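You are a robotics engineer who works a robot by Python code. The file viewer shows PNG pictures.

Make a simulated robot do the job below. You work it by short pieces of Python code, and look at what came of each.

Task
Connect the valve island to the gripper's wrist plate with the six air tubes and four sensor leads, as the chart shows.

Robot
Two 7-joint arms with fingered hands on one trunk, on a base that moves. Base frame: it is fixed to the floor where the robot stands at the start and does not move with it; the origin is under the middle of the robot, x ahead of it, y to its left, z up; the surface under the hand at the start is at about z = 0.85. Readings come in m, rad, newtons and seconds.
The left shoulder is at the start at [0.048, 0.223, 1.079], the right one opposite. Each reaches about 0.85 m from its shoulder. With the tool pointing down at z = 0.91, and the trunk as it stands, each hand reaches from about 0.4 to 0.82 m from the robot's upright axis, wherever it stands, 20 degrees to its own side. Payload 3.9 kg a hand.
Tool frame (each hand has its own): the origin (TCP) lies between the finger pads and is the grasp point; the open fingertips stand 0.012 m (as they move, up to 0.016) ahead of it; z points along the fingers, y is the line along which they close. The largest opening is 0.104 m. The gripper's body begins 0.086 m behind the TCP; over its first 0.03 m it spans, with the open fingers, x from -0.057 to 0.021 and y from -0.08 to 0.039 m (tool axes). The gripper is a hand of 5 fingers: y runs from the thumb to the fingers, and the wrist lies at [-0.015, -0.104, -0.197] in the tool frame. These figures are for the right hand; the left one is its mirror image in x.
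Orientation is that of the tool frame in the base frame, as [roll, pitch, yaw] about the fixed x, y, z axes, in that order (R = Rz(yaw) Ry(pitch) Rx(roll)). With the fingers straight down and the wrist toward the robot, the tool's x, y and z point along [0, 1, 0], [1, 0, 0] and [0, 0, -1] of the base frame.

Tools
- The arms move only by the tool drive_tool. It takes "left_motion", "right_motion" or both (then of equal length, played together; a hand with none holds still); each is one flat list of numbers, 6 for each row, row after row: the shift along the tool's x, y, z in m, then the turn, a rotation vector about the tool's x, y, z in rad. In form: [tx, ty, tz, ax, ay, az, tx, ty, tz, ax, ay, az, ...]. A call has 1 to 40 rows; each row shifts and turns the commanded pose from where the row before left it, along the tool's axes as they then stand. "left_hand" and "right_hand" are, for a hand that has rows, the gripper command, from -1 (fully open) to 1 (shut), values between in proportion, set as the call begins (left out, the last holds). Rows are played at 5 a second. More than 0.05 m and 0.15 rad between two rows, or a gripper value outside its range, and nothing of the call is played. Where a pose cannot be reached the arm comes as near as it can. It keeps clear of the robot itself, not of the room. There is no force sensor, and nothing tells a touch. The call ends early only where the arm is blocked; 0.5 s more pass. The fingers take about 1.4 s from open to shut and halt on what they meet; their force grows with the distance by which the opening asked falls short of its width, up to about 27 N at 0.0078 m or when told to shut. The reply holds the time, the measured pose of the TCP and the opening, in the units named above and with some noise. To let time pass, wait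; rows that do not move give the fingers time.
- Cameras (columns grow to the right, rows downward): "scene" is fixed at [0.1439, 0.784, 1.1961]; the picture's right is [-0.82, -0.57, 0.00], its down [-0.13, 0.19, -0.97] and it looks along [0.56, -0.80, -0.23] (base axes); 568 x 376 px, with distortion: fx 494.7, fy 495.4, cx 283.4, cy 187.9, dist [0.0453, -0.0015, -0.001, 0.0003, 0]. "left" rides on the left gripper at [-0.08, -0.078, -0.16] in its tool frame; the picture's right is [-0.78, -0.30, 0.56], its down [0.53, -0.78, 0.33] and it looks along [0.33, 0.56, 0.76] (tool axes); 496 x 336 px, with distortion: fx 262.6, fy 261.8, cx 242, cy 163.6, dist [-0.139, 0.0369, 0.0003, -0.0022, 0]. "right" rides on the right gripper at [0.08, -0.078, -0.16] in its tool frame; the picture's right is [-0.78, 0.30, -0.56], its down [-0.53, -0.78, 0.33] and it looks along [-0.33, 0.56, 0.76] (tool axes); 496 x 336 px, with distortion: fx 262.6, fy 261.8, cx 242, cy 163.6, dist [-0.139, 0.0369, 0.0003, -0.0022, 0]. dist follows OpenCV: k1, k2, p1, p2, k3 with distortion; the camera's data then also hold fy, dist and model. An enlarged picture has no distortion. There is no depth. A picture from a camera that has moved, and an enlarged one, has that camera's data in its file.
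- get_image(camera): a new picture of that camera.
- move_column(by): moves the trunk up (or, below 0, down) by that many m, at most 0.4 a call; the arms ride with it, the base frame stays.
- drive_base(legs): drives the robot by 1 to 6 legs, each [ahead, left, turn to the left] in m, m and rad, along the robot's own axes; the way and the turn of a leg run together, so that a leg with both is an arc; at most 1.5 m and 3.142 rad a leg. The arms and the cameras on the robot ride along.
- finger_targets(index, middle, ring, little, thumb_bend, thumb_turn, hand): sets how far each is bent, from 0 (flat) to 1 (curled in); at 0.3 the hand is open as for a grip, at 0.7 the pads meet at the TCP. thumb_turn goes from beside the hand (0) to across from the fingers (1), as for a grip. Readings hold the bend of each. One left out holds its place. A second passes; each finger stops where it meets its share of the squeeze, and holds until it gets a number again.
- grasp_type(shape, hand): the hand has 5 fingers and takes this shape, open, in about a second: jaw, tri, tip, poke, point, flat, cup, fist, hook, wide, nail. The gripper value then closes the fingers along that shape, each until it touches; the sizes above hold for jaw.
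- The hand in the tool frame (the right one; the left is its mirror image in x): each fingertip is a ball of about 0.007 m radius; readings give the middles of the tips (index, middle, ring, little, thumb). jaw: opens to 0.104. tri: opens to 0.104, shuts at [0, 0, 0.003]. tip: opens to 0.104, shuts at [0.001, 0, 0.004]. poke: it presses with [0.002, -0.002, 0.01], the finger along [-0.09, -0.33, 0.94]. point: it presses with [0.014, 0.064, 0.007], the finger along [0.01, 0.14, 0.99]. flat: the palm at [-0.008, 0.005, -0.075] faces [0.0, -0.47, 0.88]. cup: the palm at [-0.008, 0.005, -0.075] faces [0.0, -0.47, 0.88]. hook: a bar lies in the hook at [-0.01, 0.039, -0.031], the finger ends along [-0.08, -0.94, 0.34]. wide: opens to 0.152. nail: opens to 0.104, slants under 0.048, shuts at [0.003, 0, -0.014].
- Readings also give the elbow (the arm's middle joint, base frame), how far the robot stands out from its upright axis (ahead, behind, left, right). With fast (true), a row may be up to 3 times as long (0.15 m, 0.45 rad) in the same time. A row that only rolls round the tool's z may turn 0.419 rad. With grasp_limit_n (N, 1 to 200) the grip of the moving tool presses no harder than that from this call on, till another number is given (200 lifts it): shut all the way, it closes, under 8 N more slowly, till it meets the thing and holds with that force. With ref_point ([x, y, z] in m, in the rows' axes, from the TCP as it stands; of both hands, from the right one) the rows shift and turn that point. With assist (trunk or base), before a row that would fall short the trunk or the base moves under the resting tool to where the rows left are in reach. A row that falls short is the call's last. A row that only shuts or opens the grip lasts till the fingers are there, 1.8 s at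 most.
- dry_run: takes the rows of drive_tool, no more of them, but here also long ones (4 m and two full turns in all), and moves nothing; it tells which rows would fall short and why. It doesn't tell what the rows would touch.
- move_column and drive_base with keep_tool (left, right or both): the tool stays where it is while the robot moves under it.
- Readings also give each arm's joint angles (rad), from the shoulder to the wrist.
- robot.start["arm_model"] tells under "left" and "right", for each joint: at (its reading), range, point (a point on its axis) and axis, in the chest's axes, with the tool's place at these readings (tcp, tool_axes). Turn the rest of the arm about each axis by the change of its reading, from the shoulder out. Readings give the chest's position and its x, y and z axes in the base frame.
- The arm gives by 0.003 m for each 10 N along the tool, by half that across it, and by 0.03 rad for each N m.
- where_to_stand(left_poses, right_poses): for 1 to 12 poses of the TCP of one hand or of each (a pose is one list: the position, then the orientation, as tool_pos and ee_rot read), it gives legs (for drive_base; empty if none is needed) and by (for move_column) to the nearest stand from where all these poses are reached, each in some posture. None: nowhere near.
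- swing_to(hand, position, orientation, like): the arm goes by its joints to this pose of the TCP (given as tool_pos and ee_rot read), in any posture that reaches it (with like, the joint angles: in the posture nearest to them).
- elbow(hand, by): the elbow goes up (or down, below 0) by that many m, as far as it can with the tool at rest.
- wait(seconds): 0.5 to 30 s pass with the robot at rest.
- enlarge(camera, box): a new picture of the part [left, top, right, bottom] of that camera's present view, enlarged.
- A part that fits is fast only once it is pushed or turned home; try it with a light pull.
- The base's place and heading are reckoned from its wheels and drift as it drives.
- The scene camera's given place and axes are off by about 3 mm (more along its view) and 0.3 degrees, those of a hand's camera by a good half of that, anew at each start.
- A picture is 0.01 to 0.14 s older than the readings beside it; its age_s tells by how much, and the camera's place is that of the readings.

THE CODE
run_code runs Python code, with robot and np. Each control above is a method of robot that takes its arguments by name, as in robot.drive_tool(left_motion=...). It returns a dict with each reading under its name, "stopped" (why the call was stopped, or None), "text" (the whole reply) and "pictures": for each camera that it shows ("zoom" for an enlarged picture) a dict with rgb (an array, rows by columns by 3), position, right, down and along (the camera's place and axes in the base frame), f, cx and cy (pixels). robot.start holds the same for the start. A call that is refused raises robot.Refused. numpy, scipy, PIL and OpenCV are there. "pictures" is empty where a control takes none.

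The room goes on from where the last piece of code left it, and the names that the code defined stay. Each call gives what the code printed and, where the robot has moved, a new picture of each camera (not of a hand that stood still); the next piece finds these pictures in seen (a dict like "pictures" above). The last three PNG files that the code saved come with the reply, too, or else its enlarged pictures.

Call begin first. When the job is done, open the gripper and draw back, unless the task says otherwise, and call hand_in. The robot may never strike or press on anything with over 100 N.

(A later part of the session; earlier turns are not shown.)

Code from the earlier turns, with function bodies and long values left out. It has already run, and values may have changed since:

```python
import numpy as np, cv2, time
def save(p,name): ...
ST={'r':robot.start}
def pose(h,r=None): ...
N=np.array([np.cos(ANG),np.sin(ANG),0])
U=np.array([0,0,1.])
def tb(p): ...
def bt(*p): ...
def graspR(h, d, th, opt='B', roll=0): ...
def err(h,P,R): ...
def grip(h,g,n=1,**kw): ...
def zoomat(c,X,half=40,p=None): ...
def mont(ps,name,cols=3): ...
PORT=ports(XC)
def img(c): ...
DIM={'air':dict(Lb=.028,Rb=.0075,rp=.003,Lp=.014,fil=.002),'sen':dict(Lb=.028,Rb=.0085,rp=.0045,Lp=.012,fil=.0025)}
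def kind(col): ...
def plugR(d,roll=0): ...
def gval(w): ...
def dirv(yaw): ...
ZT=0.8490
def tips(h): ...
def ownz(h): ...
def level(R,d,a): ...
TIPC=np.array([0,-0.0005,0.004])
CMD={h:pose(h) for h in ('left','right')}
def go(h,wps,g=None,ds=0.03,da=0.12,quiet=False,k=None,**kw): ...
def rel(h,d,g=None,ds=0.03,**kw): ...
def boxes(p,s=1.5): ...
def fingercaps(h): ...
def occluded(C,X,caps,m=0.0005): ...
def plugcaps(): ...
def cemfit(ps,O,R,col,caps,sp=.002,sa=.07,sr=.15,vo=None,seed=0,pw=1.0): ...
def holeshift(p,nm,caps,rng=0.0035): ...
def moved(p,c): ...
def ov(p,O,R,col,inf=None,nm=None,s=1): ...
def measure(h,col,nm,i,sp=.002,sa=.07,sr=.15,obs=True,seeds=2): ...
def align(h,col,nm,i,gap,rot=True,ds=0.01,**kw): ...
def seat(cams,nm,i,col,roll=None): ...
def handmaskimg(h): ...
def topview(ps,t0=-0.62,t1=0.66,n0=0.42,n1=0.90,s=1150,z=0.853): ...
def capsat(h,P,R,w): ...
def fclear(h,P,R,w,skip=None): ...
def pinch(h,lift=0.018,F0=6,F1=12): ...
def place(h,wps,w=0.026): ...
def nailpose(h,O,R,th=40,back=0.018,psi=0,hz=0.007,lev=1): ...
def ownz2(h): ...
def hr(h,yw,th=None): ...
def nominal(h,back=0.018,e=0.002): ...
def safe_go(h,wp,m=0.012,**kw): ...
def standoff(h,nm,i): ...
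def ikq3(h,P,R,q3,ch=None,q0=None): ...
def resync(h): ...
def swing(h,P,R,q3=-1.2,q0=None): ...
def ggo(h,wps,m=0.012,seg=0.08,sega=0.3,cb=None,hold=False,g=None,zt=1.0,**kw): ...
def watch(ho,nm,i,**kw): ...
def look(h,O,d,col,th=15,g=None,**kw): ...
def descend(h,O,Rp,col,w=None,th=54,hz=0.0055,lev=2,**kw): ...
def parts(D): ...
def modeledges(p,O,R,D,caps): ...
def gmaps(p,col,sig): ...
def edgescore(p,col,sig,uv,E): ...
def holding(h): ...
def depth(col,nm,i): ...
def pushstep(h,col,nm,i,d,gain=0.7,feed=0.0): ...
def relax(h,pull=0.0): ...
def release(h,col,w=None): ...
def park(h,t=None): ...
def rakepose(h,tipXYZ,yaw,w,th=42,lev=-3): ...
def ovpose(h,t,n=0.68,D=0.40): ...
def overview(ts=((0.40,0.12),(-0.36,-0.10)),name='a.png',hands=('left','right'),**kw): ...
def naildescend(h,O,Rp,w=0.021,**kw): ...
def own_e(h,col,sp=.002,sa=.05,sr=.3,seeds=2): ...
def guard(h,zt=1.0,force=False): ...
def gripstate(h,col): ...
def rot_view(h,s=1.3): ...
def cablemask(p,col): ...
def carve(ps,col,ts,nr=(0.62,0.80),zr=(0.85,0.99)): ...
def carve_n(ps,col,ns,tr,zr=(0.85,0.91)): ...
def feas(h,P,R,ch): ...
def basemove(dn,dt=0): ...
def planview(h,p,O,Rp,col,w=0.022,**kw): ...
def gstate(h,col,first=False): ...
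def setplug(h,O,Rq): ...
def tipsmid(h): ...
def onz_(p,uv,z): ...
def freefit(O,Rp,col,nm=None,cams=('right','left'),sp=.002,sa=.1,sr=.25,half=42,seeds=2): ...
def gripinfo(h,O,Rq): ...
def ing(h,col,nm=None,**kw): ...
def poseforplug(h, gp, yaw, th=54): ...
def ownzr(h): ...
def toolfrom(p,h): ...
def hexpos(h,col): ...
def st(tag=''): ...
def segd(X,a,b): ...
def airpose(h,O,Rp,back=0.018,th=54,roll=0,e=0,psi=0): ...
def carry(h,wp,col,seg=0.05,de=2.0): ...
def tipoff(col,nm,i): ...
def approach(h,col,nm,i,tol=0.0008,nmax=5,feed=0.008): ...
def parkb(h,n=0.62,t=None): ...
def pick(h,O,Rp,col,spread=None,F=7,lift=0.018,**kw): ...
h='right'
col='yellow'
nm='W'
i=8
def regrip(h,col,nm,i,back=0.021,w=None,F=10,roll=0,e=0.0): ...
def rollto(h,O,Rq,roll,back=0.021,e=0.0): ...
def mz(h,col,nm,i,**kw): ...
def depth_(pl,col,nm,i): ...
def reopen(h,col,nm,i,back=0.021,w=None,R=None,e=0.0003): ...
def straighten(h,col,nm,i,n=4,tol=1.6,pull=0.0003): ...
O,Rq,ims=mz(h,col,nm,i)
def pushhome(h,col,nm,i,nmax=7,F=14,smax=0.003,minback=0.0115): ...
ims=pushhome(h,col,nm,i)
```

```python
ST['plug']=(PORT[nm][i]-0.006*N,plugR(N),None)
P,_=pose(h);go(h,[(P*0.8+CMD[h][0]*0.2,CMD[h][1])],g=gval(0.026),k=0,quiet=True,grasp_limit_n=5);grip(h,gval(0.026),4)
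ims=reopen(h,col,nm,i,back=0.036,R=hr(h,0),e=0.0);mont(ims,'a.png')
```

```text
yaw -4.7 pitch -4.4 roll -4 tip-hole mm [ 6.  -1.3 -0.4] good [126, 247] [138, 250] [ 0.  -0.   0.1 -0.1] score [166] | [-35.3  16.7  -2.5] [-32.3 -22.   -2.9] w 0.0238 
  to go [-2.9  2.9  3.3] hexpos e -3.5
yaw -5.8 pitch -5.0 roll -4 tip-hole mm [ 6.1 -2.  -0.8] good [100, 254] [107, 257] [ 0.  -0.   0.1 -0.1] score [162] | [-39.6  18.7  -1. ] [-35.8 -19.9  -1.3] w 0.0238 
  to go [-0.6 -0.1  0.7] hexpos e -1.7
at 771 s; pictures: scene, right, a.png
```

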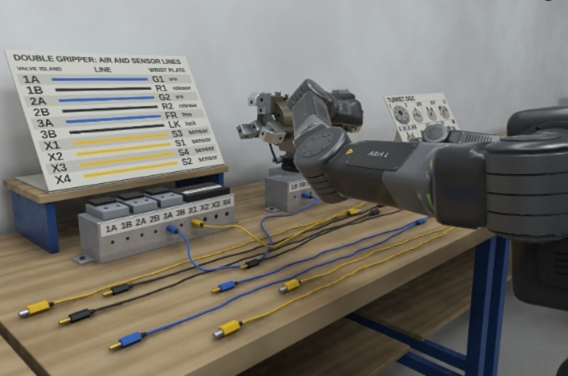

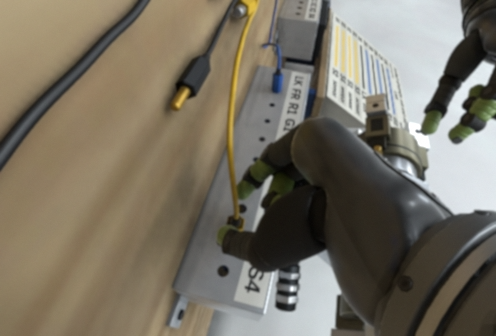

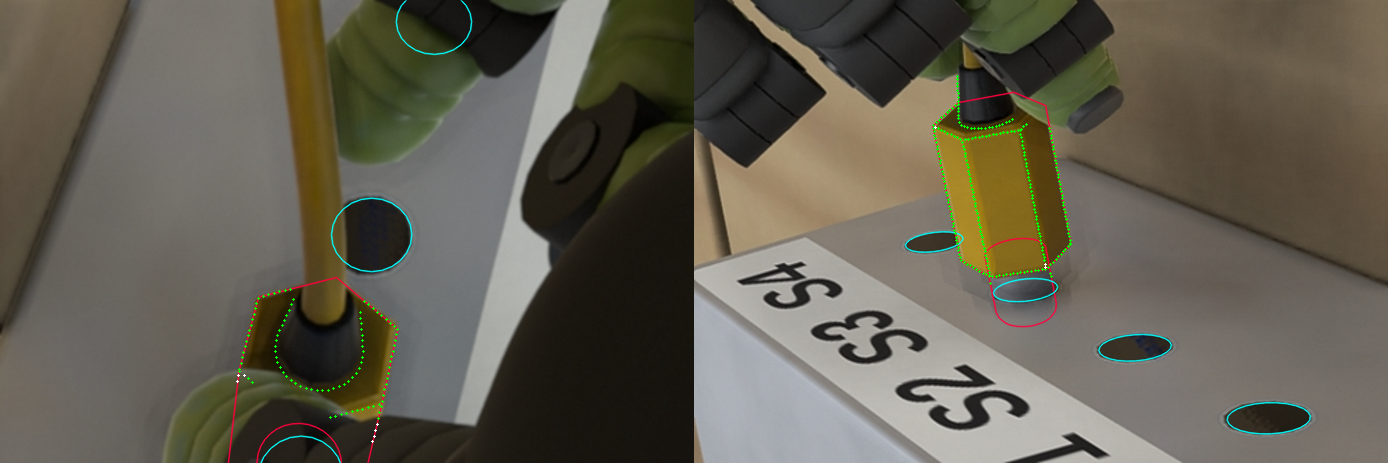

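```python
rel(h,(0.001,0,0.0007),ds=0.002,k=0,quiet=True)
O,Rq,_=ST['plug'];r=grip(h,gval(0.005),5,grasp_limit_n=3);setplug(h,O,Rq)
O,Rq,ims=mz(h,col,nm,i);print(holding(h))
ims+=straighten(h,col,nm,i,pull=-0.0003);mont(ims,'a.png',2)
```

```text
yaw -8.6 pitch -4.5 roll -4 tip-hole mm [ 5.9 -1.9 -0.7] good [22, 250] [40, 262] [ 0.  -0.   0.1 -0. ] score [119] | [-36.9   6.   -0.9] [-33.6 -14.    0.4] w 0.0053 
0.02028028599403864
yaw -8.0 pitch -3.5 roll -3 tip-hole mm [ 5.7 -1.8 -0.7] good [15, 250] [23, 255] [ 0. -0.  0. -0.] score [116] | [-35.2   5.5  -1.8] [-32.9 -12.6  -0.7] w 0.0045 
yaw -6.5 pitch -1.4 roll -3 tip-hole mm [ 5.9 -2.2 -0.9] good [14, 252] [26, 263] [ 0.  -0.   0.1  0. ] score [117] | [-35.6   4.8  -0.2] [-33.8 -13.3   0.8] w 0.0045 
yaw -3.7 pitch -0.2 roll -3 tip-hole mm [ 6.  -2.2 -0.8] good [26, 257] [37, 266] [ 0. -0.  0. -0.] score [123] | [-34.9   5.2  -1.3] [-34.5 -14.8  -0.9] w 0.0052 
yaw -0.6 pitch 0.1 roll -3 tip-hole mm [ 6.  -2.2 -0.9] good [28, 263] [34, 273] [-0.  -0.  -0.   0.1] score [127] | [-35.    5.9  -1.6] [-35.7 -14.1  -1.1] w 0.0052 
yaw -0.2 pitch 0.3 roll -3 tip-hole mm [ 6.1 -1.9 -0.8] good [29, 261] [35, 273] [-0.  -0.1 -0.   0.1] score [128] | [-35.    6.   -1.5] [-35.9 -14.1  -1.1] w 0.0052
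at 776 s; pictures: scene, right, a.png
```

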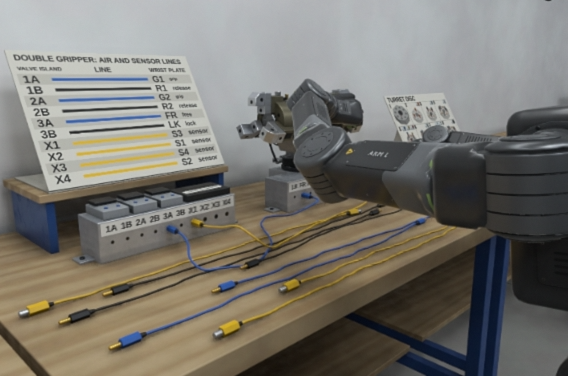

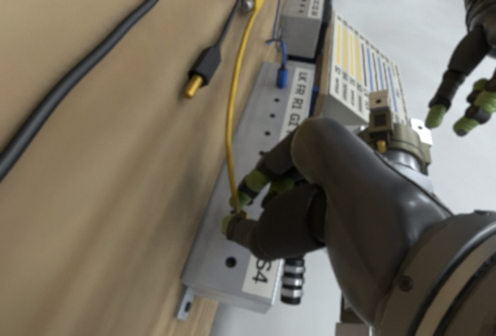

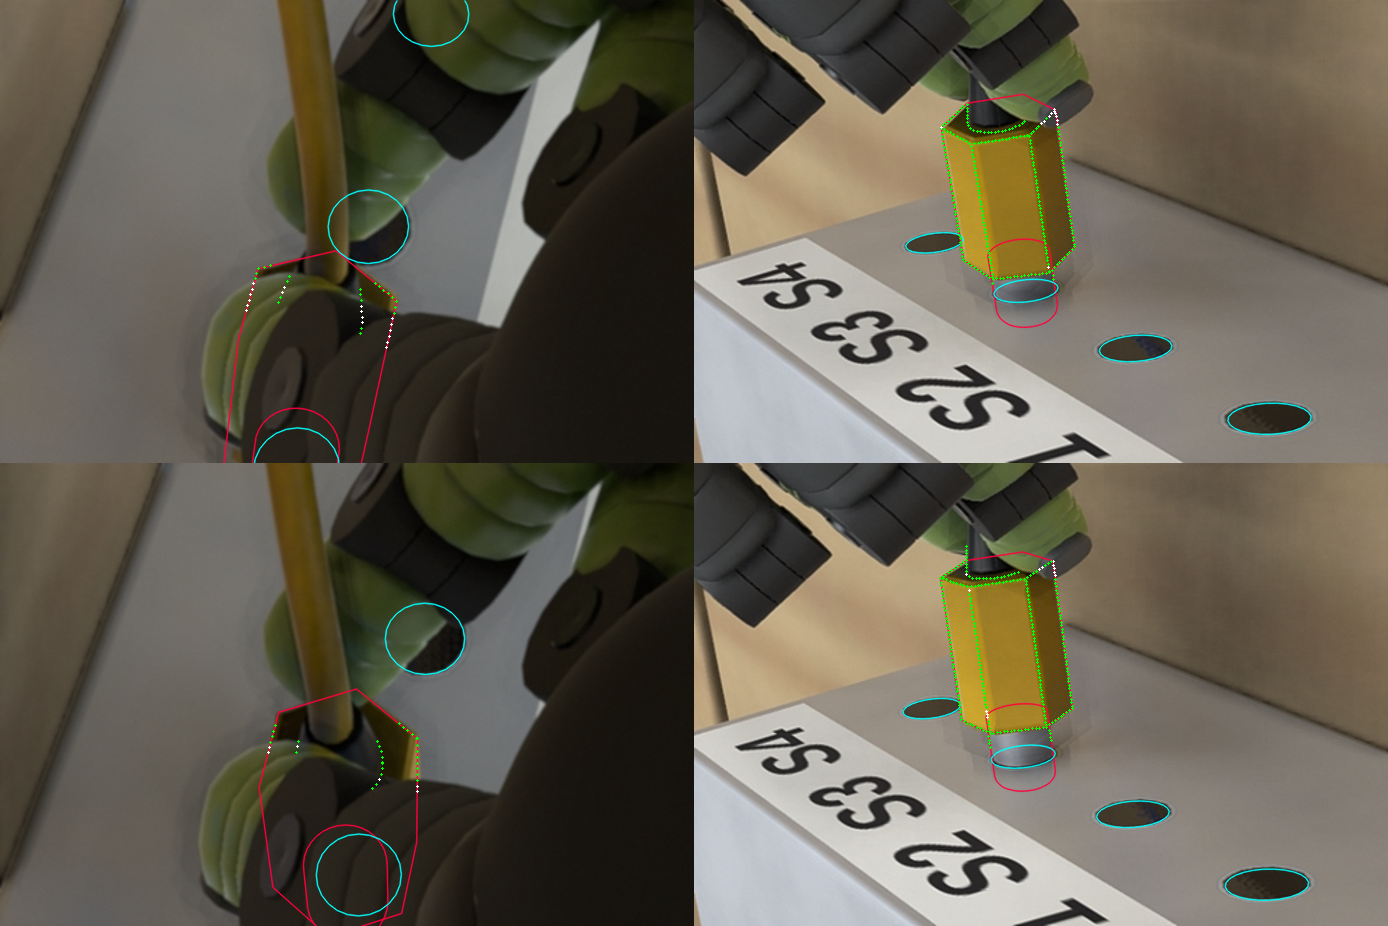

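```python
def bootpush(h,col,nm,i,nmax=7,smax=0.003,w=0.0055,lagmax=0.007):
    Lp=DIM[kind(col)]['Lp'];ims=None;sg=1 if h=='left' else -1
    for k in range(nmax):
        rem=Lp-depth(col,nm,i);step=float(np.clip(rem+0.001,0.002,smax));O,Rq,_=ST['plug'];a=tb(Rq[:,0])[1:]
        if np.degrees(np.linalg.norm(a))>4: step=0.0
        c=np.clip(a*0.038*0.7,-0.0015,0.0015);rel(h,(step,c[0]+sg*0.1*step,c[1]),g=gval(w),ds=0.002,k=0,grasp_limit_n=16,quiet=True)
        setplug(h,O+N*step*0.5,Rq);ims=mz(h,col,nm,i)[2];lag=err(h,*CMD[h])[0][0];rem=Lp-depth(col,nm,i);O,Rq,_=ST['plug'];m=plugR(Rq[:,0]).T@(tipsmid(h)-O)
        print('>> remaining %.1f lag %.1f hold %.1f e %.1f back %.1f'%(rem*1000,lag*1000,holding(h)*1000,m[2]*1000,-m[0]*1000))
        if ST['score']<45 or abs(m[2])>0.005 or -m[0]<0.026: print('SLIP?');break
        if rem<0.0005 or lag>lagmax: break
    return ims
rel(h,(0,0,0.0007),ds=0.002,k=0,quiet=True)
ims=bootpush(h,col,nm,i);mont(ims,'a.png',2)
```

```text
yaw -0.7 pitch -0.7 roll -3 tip-hole mm [ 6.3 -2.3 -0.9] good [26, 209] [45, 216] [-0. -0.  0. -0.] score [109] | [-32.1   5.9   0.5] [-32.9 -15.    0.4] w 0.0047 
>> remaining 6.7 lag -0.6 hold 20.9 e 0.5 back 32.5
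yaw -0.6 pitch 0.3 roll -9 tip-hole mm [ 6.2 -1.1 -0.4] good [36, 217] [59, 230] [-0.1 -0.1 -0.2  0.1] score [111] | [-31.5   3.6  -1.6] [-31.6 -16.4  -0.7] w 0.0048 
>> remaining 6.8 lag 1.2 hold 20.1 e -1.2 back 31.6
yaw -2.2 pitch -0.4 roll -8 tip-hole mm [ 7.2 -1.8 -0.8] good [40, 192] [56, 207] [-0.1 -0.1 -0.2  0.1] score [104] | [-30.3   3.7  -0.6] [-29.8 -16.3   0.3] w 0.0054 
>> remaining 5.8 lag 1.9 hold 20.1 e -0.1 back 30.1
right at [ 0.8097 -0.3327  0.8872] err mm [ 4.8 -3.   0.6] deg [-0.  -0.3 -0.2] w 0.0055
yaw -1.7 pitch -0.3 roll -8 tip-hole mm [ 7.8 -1.6 -0.7] good [48, 199] [66, 218] [-0.1 -0.1 -0.3  0.2] score [109] | [-30.8   5.4  -1.8] [-30.4 -16.3  -1.5] w 0.0055 
>> remaining 5.2 lag 4.8 hold 21.7 e -1.6 back 30.6
right at [ 0.8107 -0.3337  0.8876] err mm [ 6.8 -3.   0.1] deg [-0.1 -0.5 -0.5] w 0.0067
yaw 0.7 pitch 0.4 roll -10 tip-hole mm [ 8.9 -1.1 -0.4] good [53, 193] [65, 213] [-0.  -0.  -0.1  0. ] score [113] | [-30.8   5.8  -1.2] [-31.2 -15.9  -0.9] w 0.0067 
>> remaining 4.1 lag 6.8 hold 21.7 e -1.0 back 31.0
right at [ 0.8147 -0.3339  0.8874] err mm [ 5.8 -2.8  0.4] deg [-0.1 -0.5 -0.6] w 0.003
yaw 0.5 pitch -0.4 roll -13 tip-hole mm [12.4 -0.8 -0.4] good [44, 173] [67, 209] [-0.1 -0.1 -0.2  0.2] score [109] | [-29.5   5.2  -2.4] [-30.5 -16.6  -1.7] w 0.003 
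>> remaining 0.6 lag 5.8 hold 21.8 e -2.0 back 30.0
right at [ 0.8167 -0.3324  0.8858] err mm [ 5.8 -4.2  1.8] deg [-0.  -0.7 -0.7] w 0.0072
yaw 0.1 pitch -0.7 roll -13 tip-hole mm [12.9 -1.1 -0.5] good [62, 207] [72, 214] [-0. -0. -0. -0.] score [123] | [-28.3   6.7  -4. ] [-28.9 -15.   -3.4] w 0.0072 
>> remaining 0.1 lag 5.8 hold 21.8 e -3.7 back 28.6
at 782 s; pictures: scene, right, a.png
```

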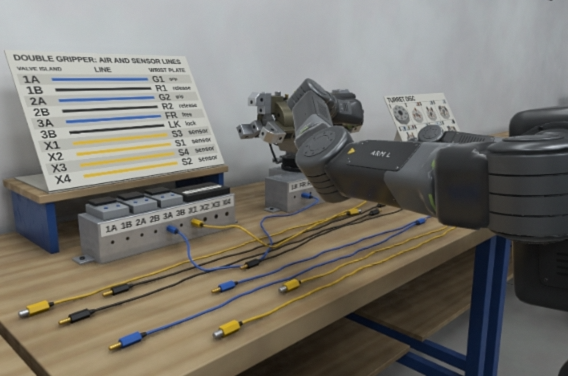

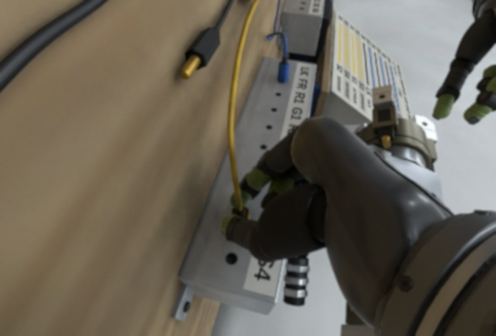

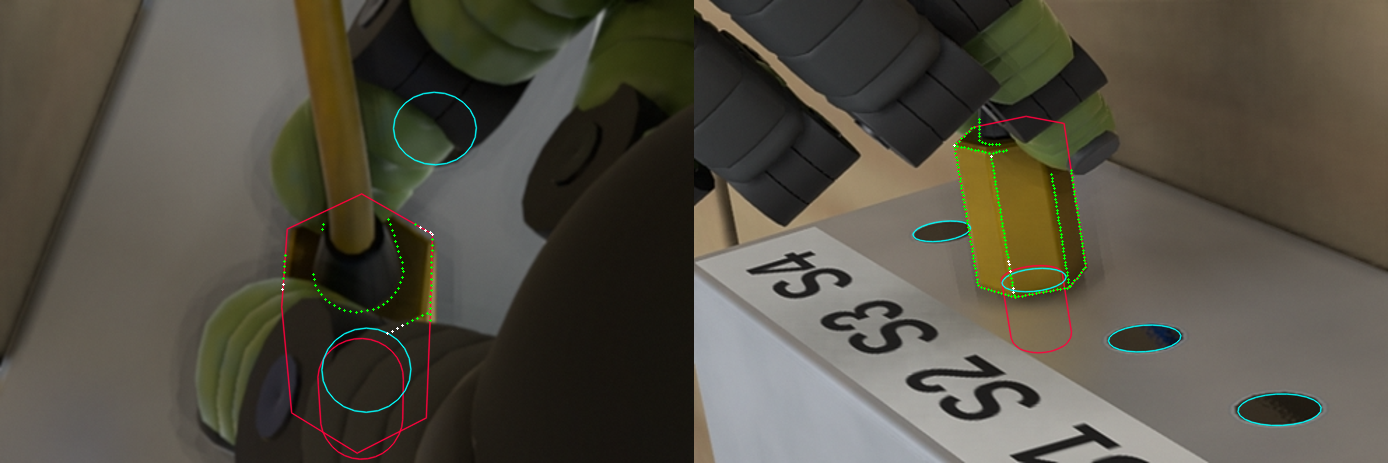

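```python
def unload(h,w):
    P,R=pose(h);go(h,[(P*0.7+CMD[h][0]*0.3-N*0.003,CMD[h][1])],ds=0.004,k=0,quiet=True)
unload(h,0);release(h,col)
ims=seat(['right','left'],nm,i,col);mont(ims,'a.png',2)
```

```text
right (array([-0.9,  2.2]), [7])
left (array([-0.9, -0.2]), [6, 7, 9])
W 8 O [ 0.8475 -0.3273  0.887 ] yaw -1.7 pitch -1.6 roll -2 front-face mm [-0.4  0.2  0.3] [219, 286] [240, 294] [ 0.1 -0.1  0.1 -0.1]
at 787 s; pictures: scene, right, a.png
```

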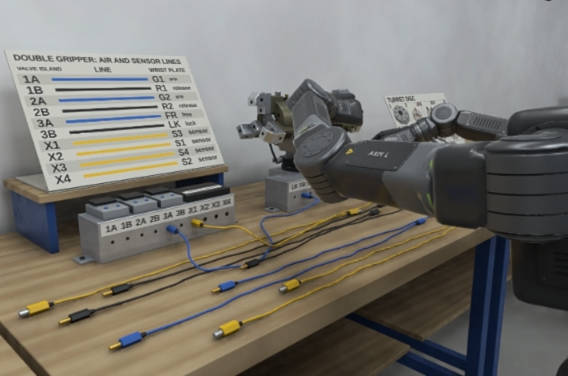

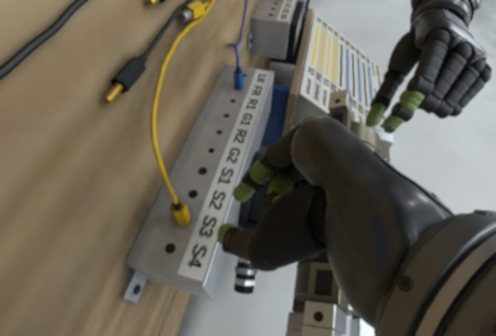

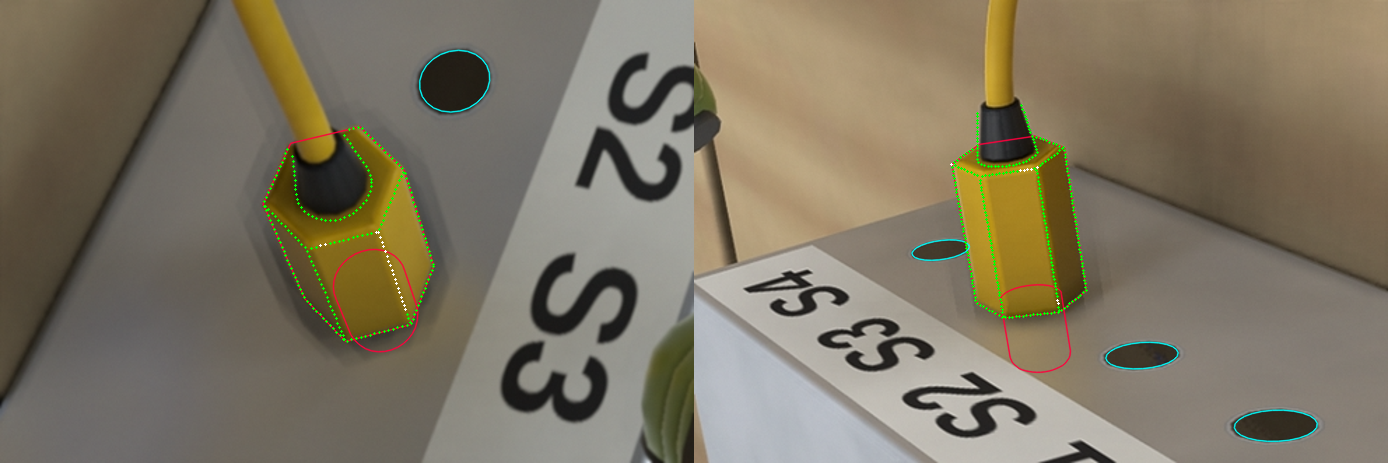

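```python
def unwatch(ho):
    P,R=CMD[ho];p=tb(P);ggo(ho,[(bt(0.72,p[1]+(0.05 if ho=='left' else -0.05),1.06),R),(bt(0.70,0.25 if ho=='left' else -0.22,1.05),graspR(ho,dirv(25 if ho=='left' else -25),25))],ds=0.04,da=0.14)
unwatch('left');parkb('right',0.7,-0.33)
ps=overview()
```

```text
at 811 s; pictures: scene, right, left, a.png
```

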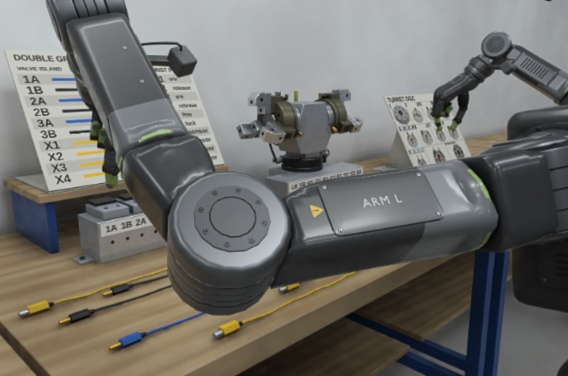

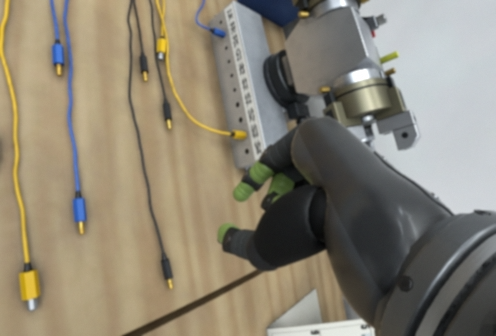

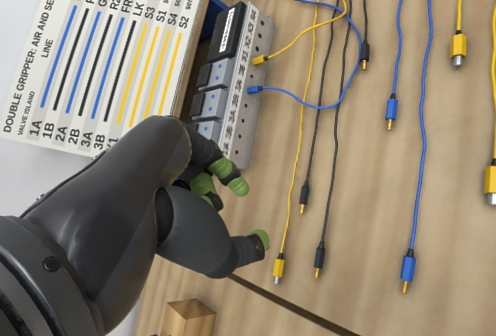

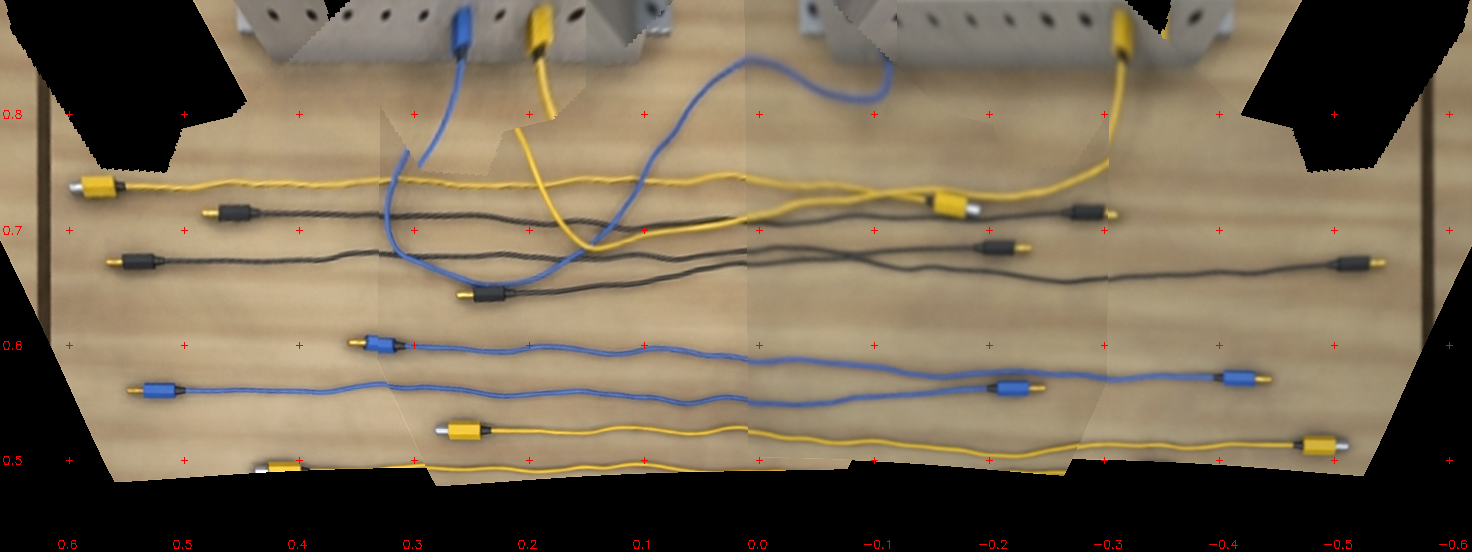

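```python
h='right';col='yellow'
O,Rp,im,p=look(h,bt(0.72,-0.18,0.856),dirv(-100),col,g=gval(0.026),ya=15)
p2=zoomat(h,O-0.013*Rp[:,0],80)
mont([im,planview(h,p2,O,Rp,col,w=0.02),zoomat('scene',O,60)],'a.png')
```

```text
O [ 0.7189 -0.1806  0.856 ] yaw -101.6 pitch 0.0 roll 0 [43] 43 0.04 moved 0.6
at 817 s; pictures: scene, right, a.png
```

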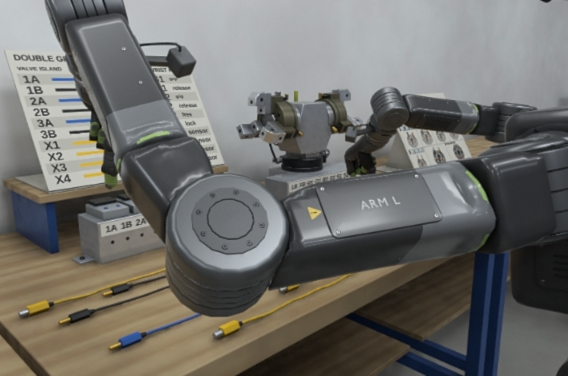

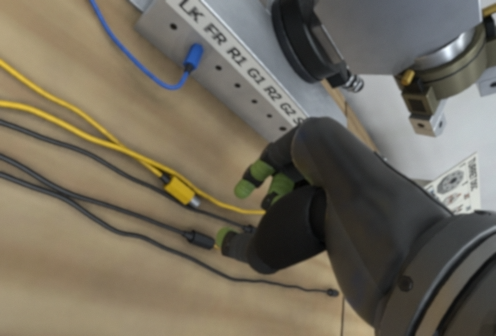

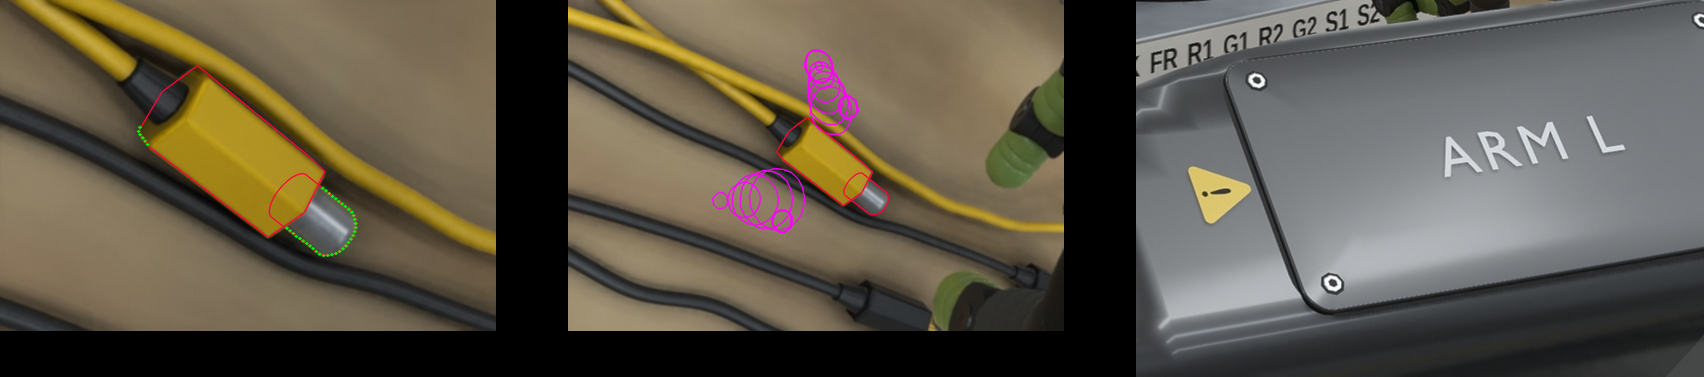

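```python
pick(h,O,Rp,col,w=0.028,back=0.016,hz=0.0055,psi=5,lift=0.02)
save(rot_view(h),'b.png')
```

```text
clear [('W1b', (30.1, 3)), ('W1', (49.0, 3))] cam [0.6645 0.0238 0.8845]
right at [ 0.7239 -0.1611  0.858 ] err mm [-1.  -0.7 -1.1] deg [0.1 0.1 0. ] w 0.0277
[ 0.7443 -0.1664  0.8569] [ 0.7016 -0.1615  0.8573] [1.71, 0.257, -1.887, 1.433, 0.677, -1.859, 0.97]
open: e 0.9 flat -27 pitch -0 yaw -5
closed: e 1.0 flat -12 pitch 1 yaw -5
hold 0.0261
lifted: e 2.3 flat -25 pitch 1 yaw -5
at 825 s; pictures: scene, right, a.png, b.png
```

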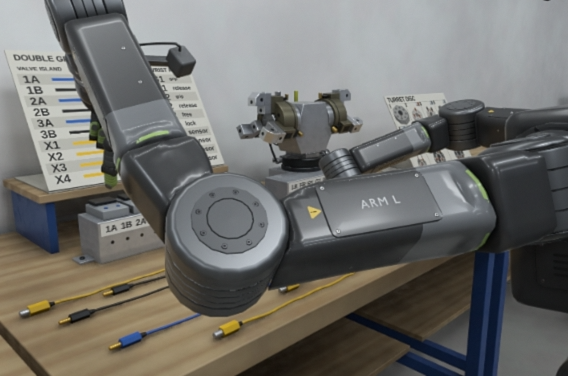

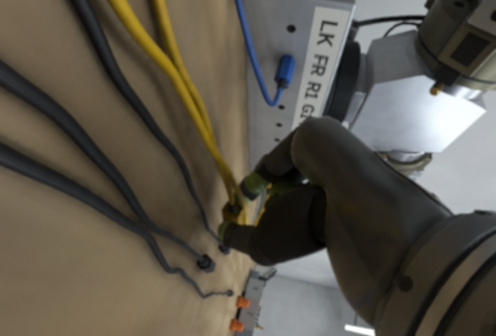

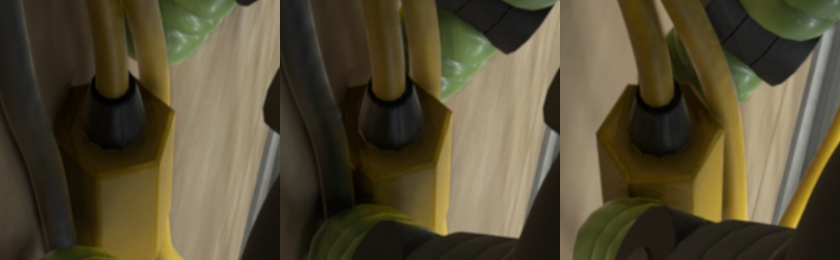

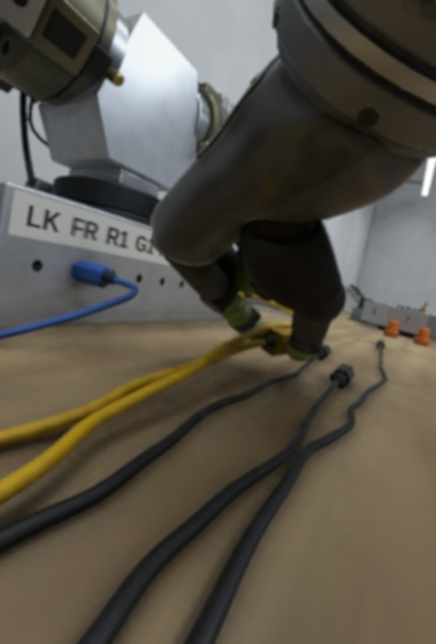

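```python
P,R=CMD[h];place(h,[(P+bt(0.012,-0.004,-0.008),R)],w=0.03)
O,Rp,im,p=look(h,O+bt(0.012,-0.004,0),Rp[:,0],col,g=gval(0.026),ya=15)
save(topview([(h,img(h))],t0=-0.36,t1=0.02,n0=0.66,n1=0.86,s=3500,z=0.852),'a.png')
```

```text
right at [ 0.7368 -0.1668  0.8627] err mm [-1.9  1.  -0.8] deg [0.1 0.1 0. ] w 0.0044
O [ 0.7315 -0.1862  0.856 ] yaw -98.6 pitch 0.0 roll 0 [89] 69 0.14 moved 0.2
at 832 s; pictures: scene, right, a.png
```

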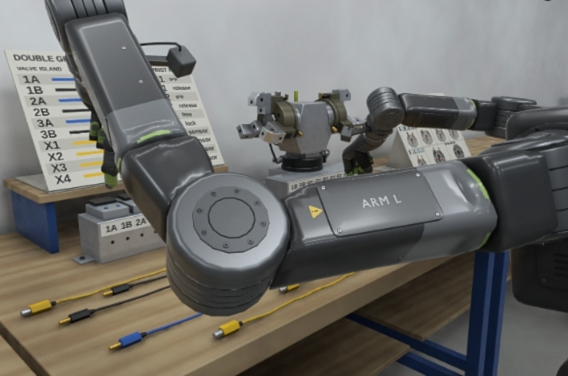

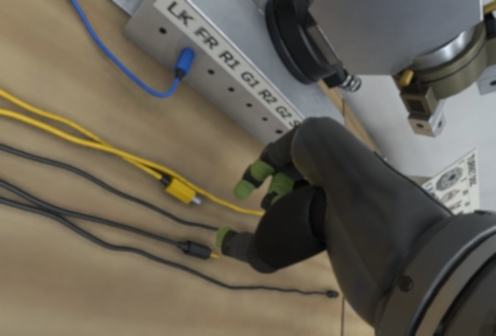

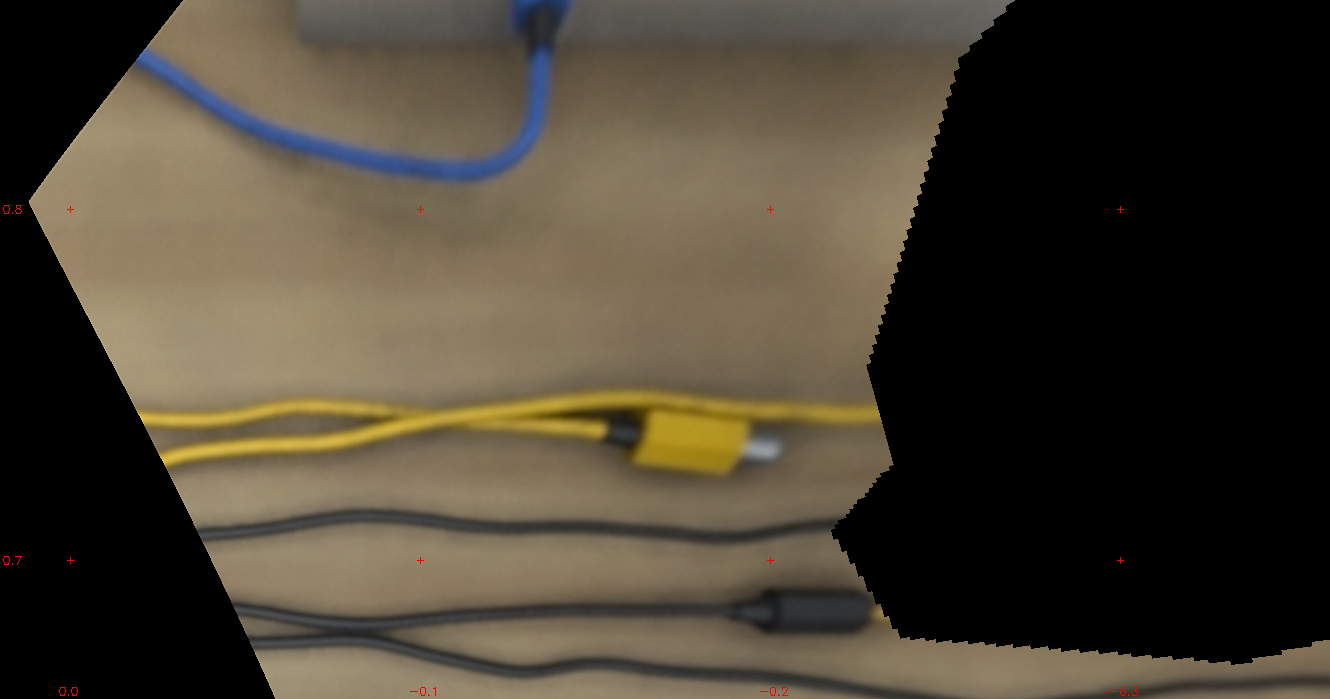

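```python
def ringpose(h,n,t,yaw,th=30,hz=0.0085,lev=2):
    R=level(graspR(h,dirv(yaw),th),dirv(yaw),lev);return bt(n,t,ZT+hz)-R@TIPC,R
def shiftline(h,n,t,yaw,moves,w=0.022,th=30,hz=0.0085,wc=0.003,wo=0.024):
    P,R=ringpose(h,n,t,yaw,th,hz);print(fclear(h,P,R,w))
    ggo(h,[(P+U*0.06,R),(P+U*0.025,R)],g=gval(w),m=0.004);go(h,[(P+U*0.006,R,0.01),(P,R,0.004)],k=0);a=ownz(h)
    grip(h,gval(wc),5,grasp_limit_n=3);b=ownz(h);ims=[a,b]
    for m in moves: rel(h,m,ds=0.008,k=0,quiet=True)
    ims.append(ownz(h));grip(h,gval(wo),4,grasp_limit_n=7);rel(h,(0,0,0.05),ds=0.015,quiet=True);return ims
ims=shiftline(h,0.742,-0.225,-90,[(0.004,0.002,0.003),(0.028,0.008,0.0)])
O,Rp,im,p=look(h,O,Rp[:,0],col,g=gval(0.026),ya=15);mont(ims,'b.png')
save(topview([(h,img(h))],t0=-0.36,t1=0.02,n0=0.66,n1=0.86,s=3500,z=0.852),'a.png')
```

```text
[('W1b', (59.4, 3)), ('plate', (60.0, 3))]
right at [ 0.741  -0.2217  0.8618] err mm [ 1.4 -1.3 -0.8] deg [-0.  -0.   0.1] w 0.0207
O [ 0.7317 -0.1848  0.856 ] yaw -96.4 pitch 0.0 roll 0 [98] 96 0.08 moved 0.1
at 844 s; pictures: scene, right, b.png, a.png
```

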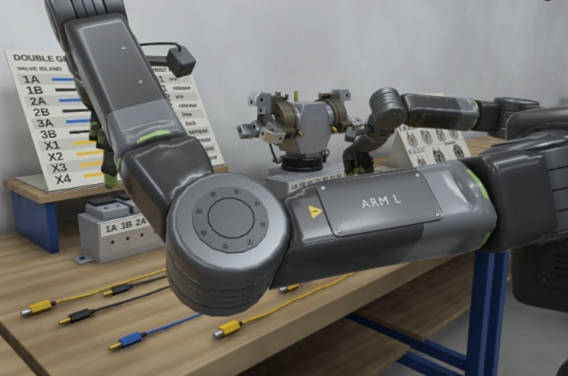

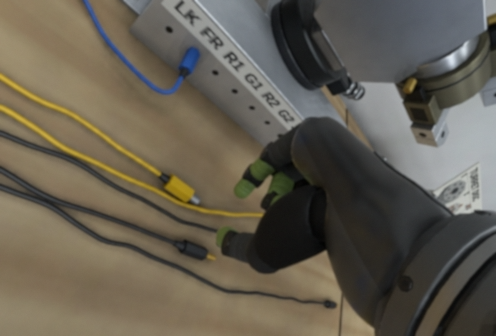

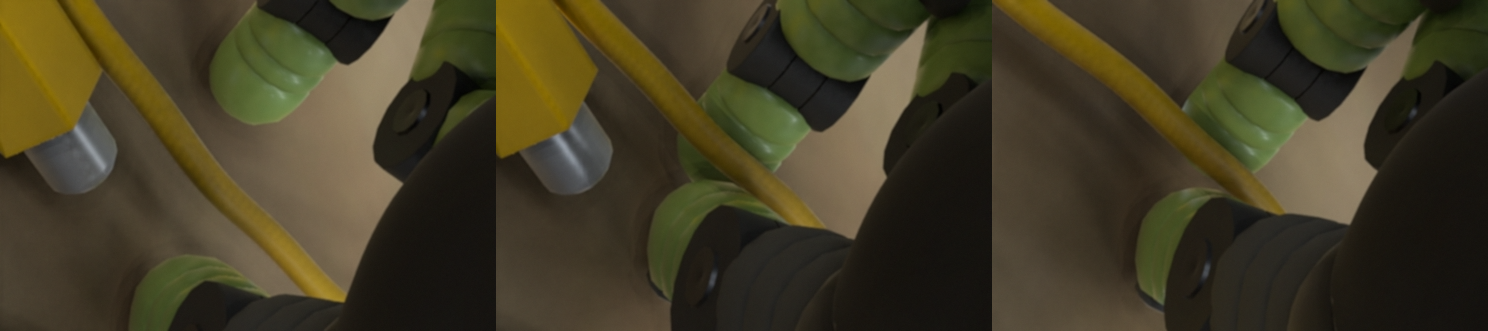

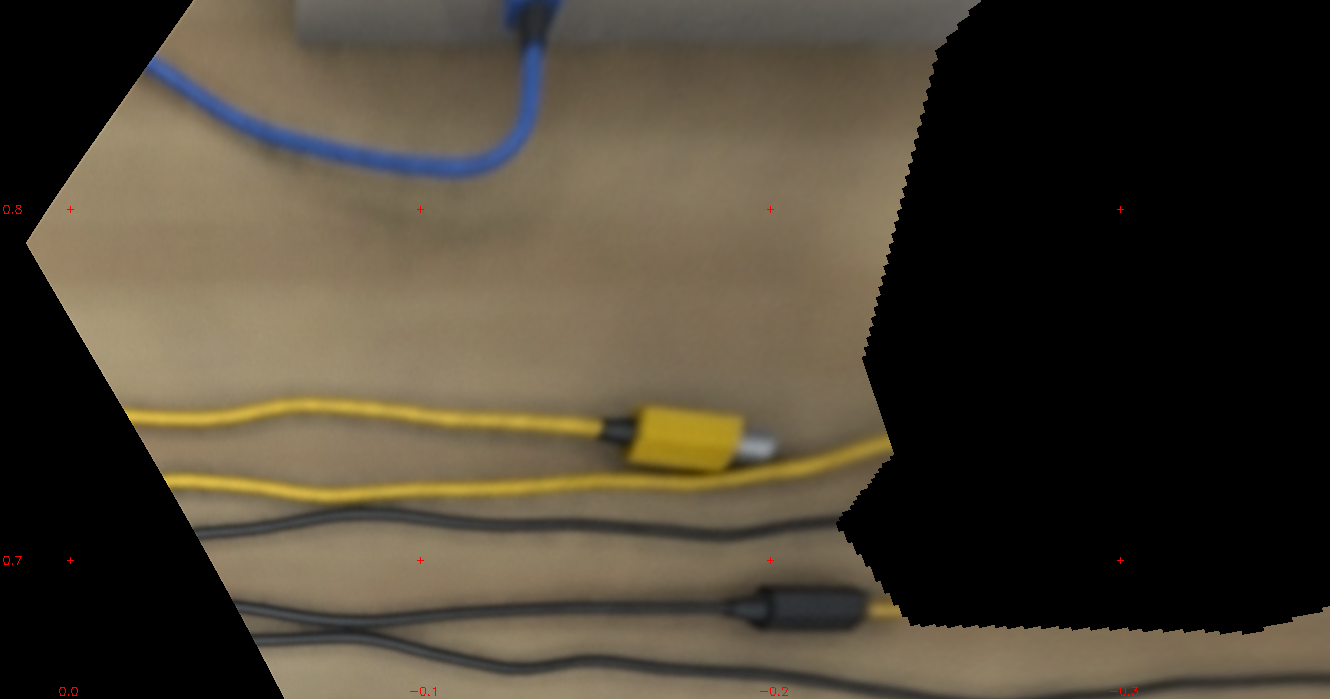

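```python
P,R=ringpose(h,0.743,-0.108,-92,th=40,hz=0.007)
ggo(h,[(P+U*0.06,R),(P+U*0.025,R)],g=gval(0.012),m=0.004);go(h,[(P+U*0.008,R,0.01)],k=0);a=ownz(h)
go(h,[(P,R,0.004)],k=0);b=ownz(h);mont([a,b],'a.png')
```

```text
right at [ 0.7422 -0.1049  0.866 ] err mm [ 1.3 -0.5  1.1] deg [-0.1 -0.1 -0.1] w 0.0103
right at [ 0.7437 -0.1054  0.8613] err mm [-0.2 -0.1 -2.2] deg [-0. -0.  0.] w 0.011
at 849 s; pictures: scene, right, a.png
```

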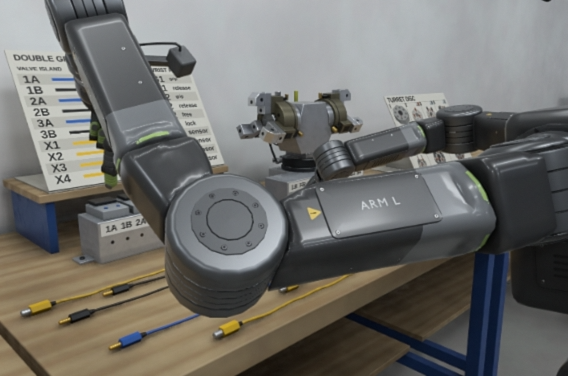

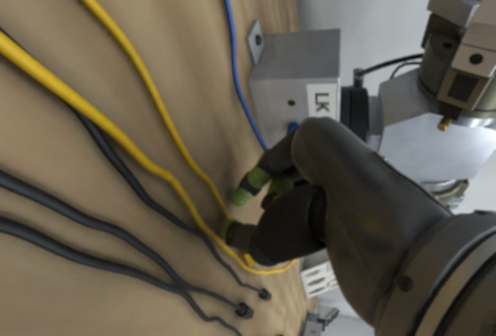

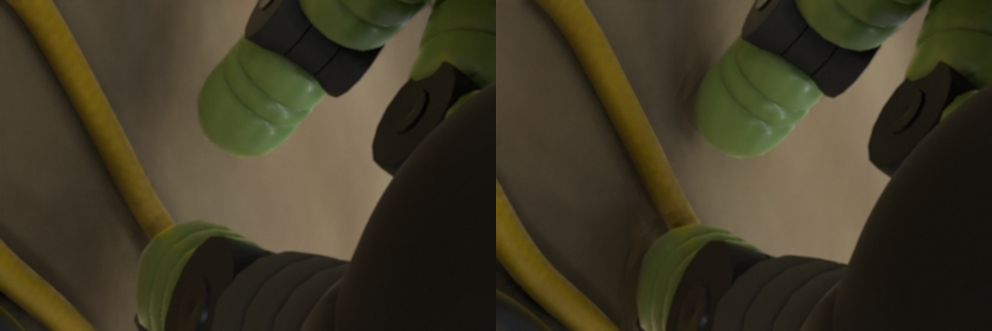

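```python
rel(h,(-0.002,0,0.0008),ds=0.003,k=0,quiet=True)
rel(h,(0.008,-0.012,0),ds=0.004,k=0);a=ownz(h)
rel(h,(0.008,-0.018,0),ds=0.004,k=0);b=ownz(h);mont([a,b],'a.png')
```

```text
right at [ 0.7482 -0.1148  0.8631] err mm [ 1.3 -2.6 -3.2] deg [-0.  -0.1 -0. ] w 0.0115
right at [ 0.7561 -0.1332  0.8615] err mm [ 1.3 -2.2 -1.6] deg [-0.  -0.1 -0.1] w 0.0105
at 853 s; pictures: scene, right, a.png
```

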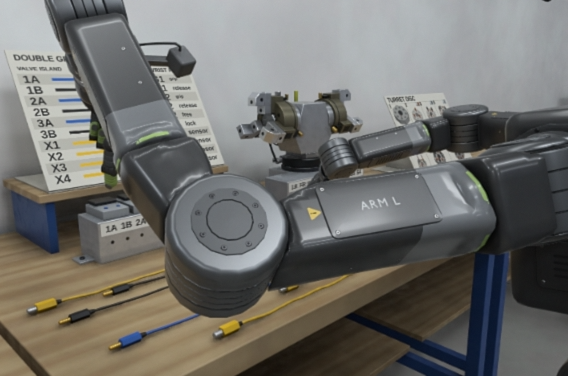

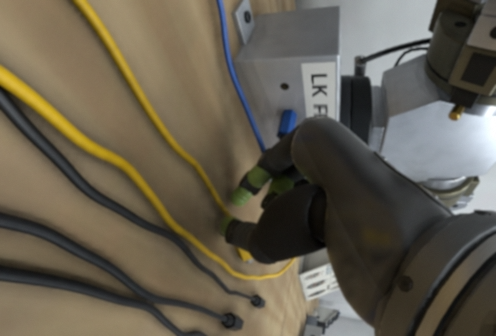

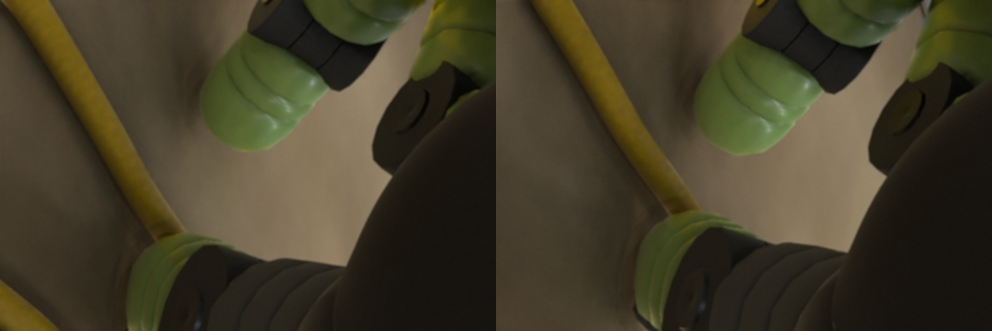

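```python
rel(h,(0.012,0,0),ds=0.004,k=0);rel(h,(0,0,0.05),g=gval(0.02),ds=0.012,quiet=True)
O,Rp,im,p=look(h,bt(0.748,-0.212,0.856),dirv(-105),col,g=gval(0.026),ya=25,span=0.016)
p2=zoomat(h,O-0.013*Rp[:,0],80)
mont([im,planview(h,p2,O,Rp,col,w=0.024)],'b.png')
save(topview([(h,img(h))],t0=-0.36,t1=0.02,n0=0.66,n1=0.86,s=3500,z=0.852),'a.png')
```

```text
right at [ 0.7674 -0.1349  0.8603] err mm [ 2.1 -0.5 -0.4] deg [ 0.1 -0.3 -0.1] w 0.0108
O [ 0.7533 -0.1966  0.856 ] yaw -99.3 pitch 0.0 roll 0 [124] 123 0.07 moved 0.4
at 857 s; pictures: scene, right, b.png, a.png
```

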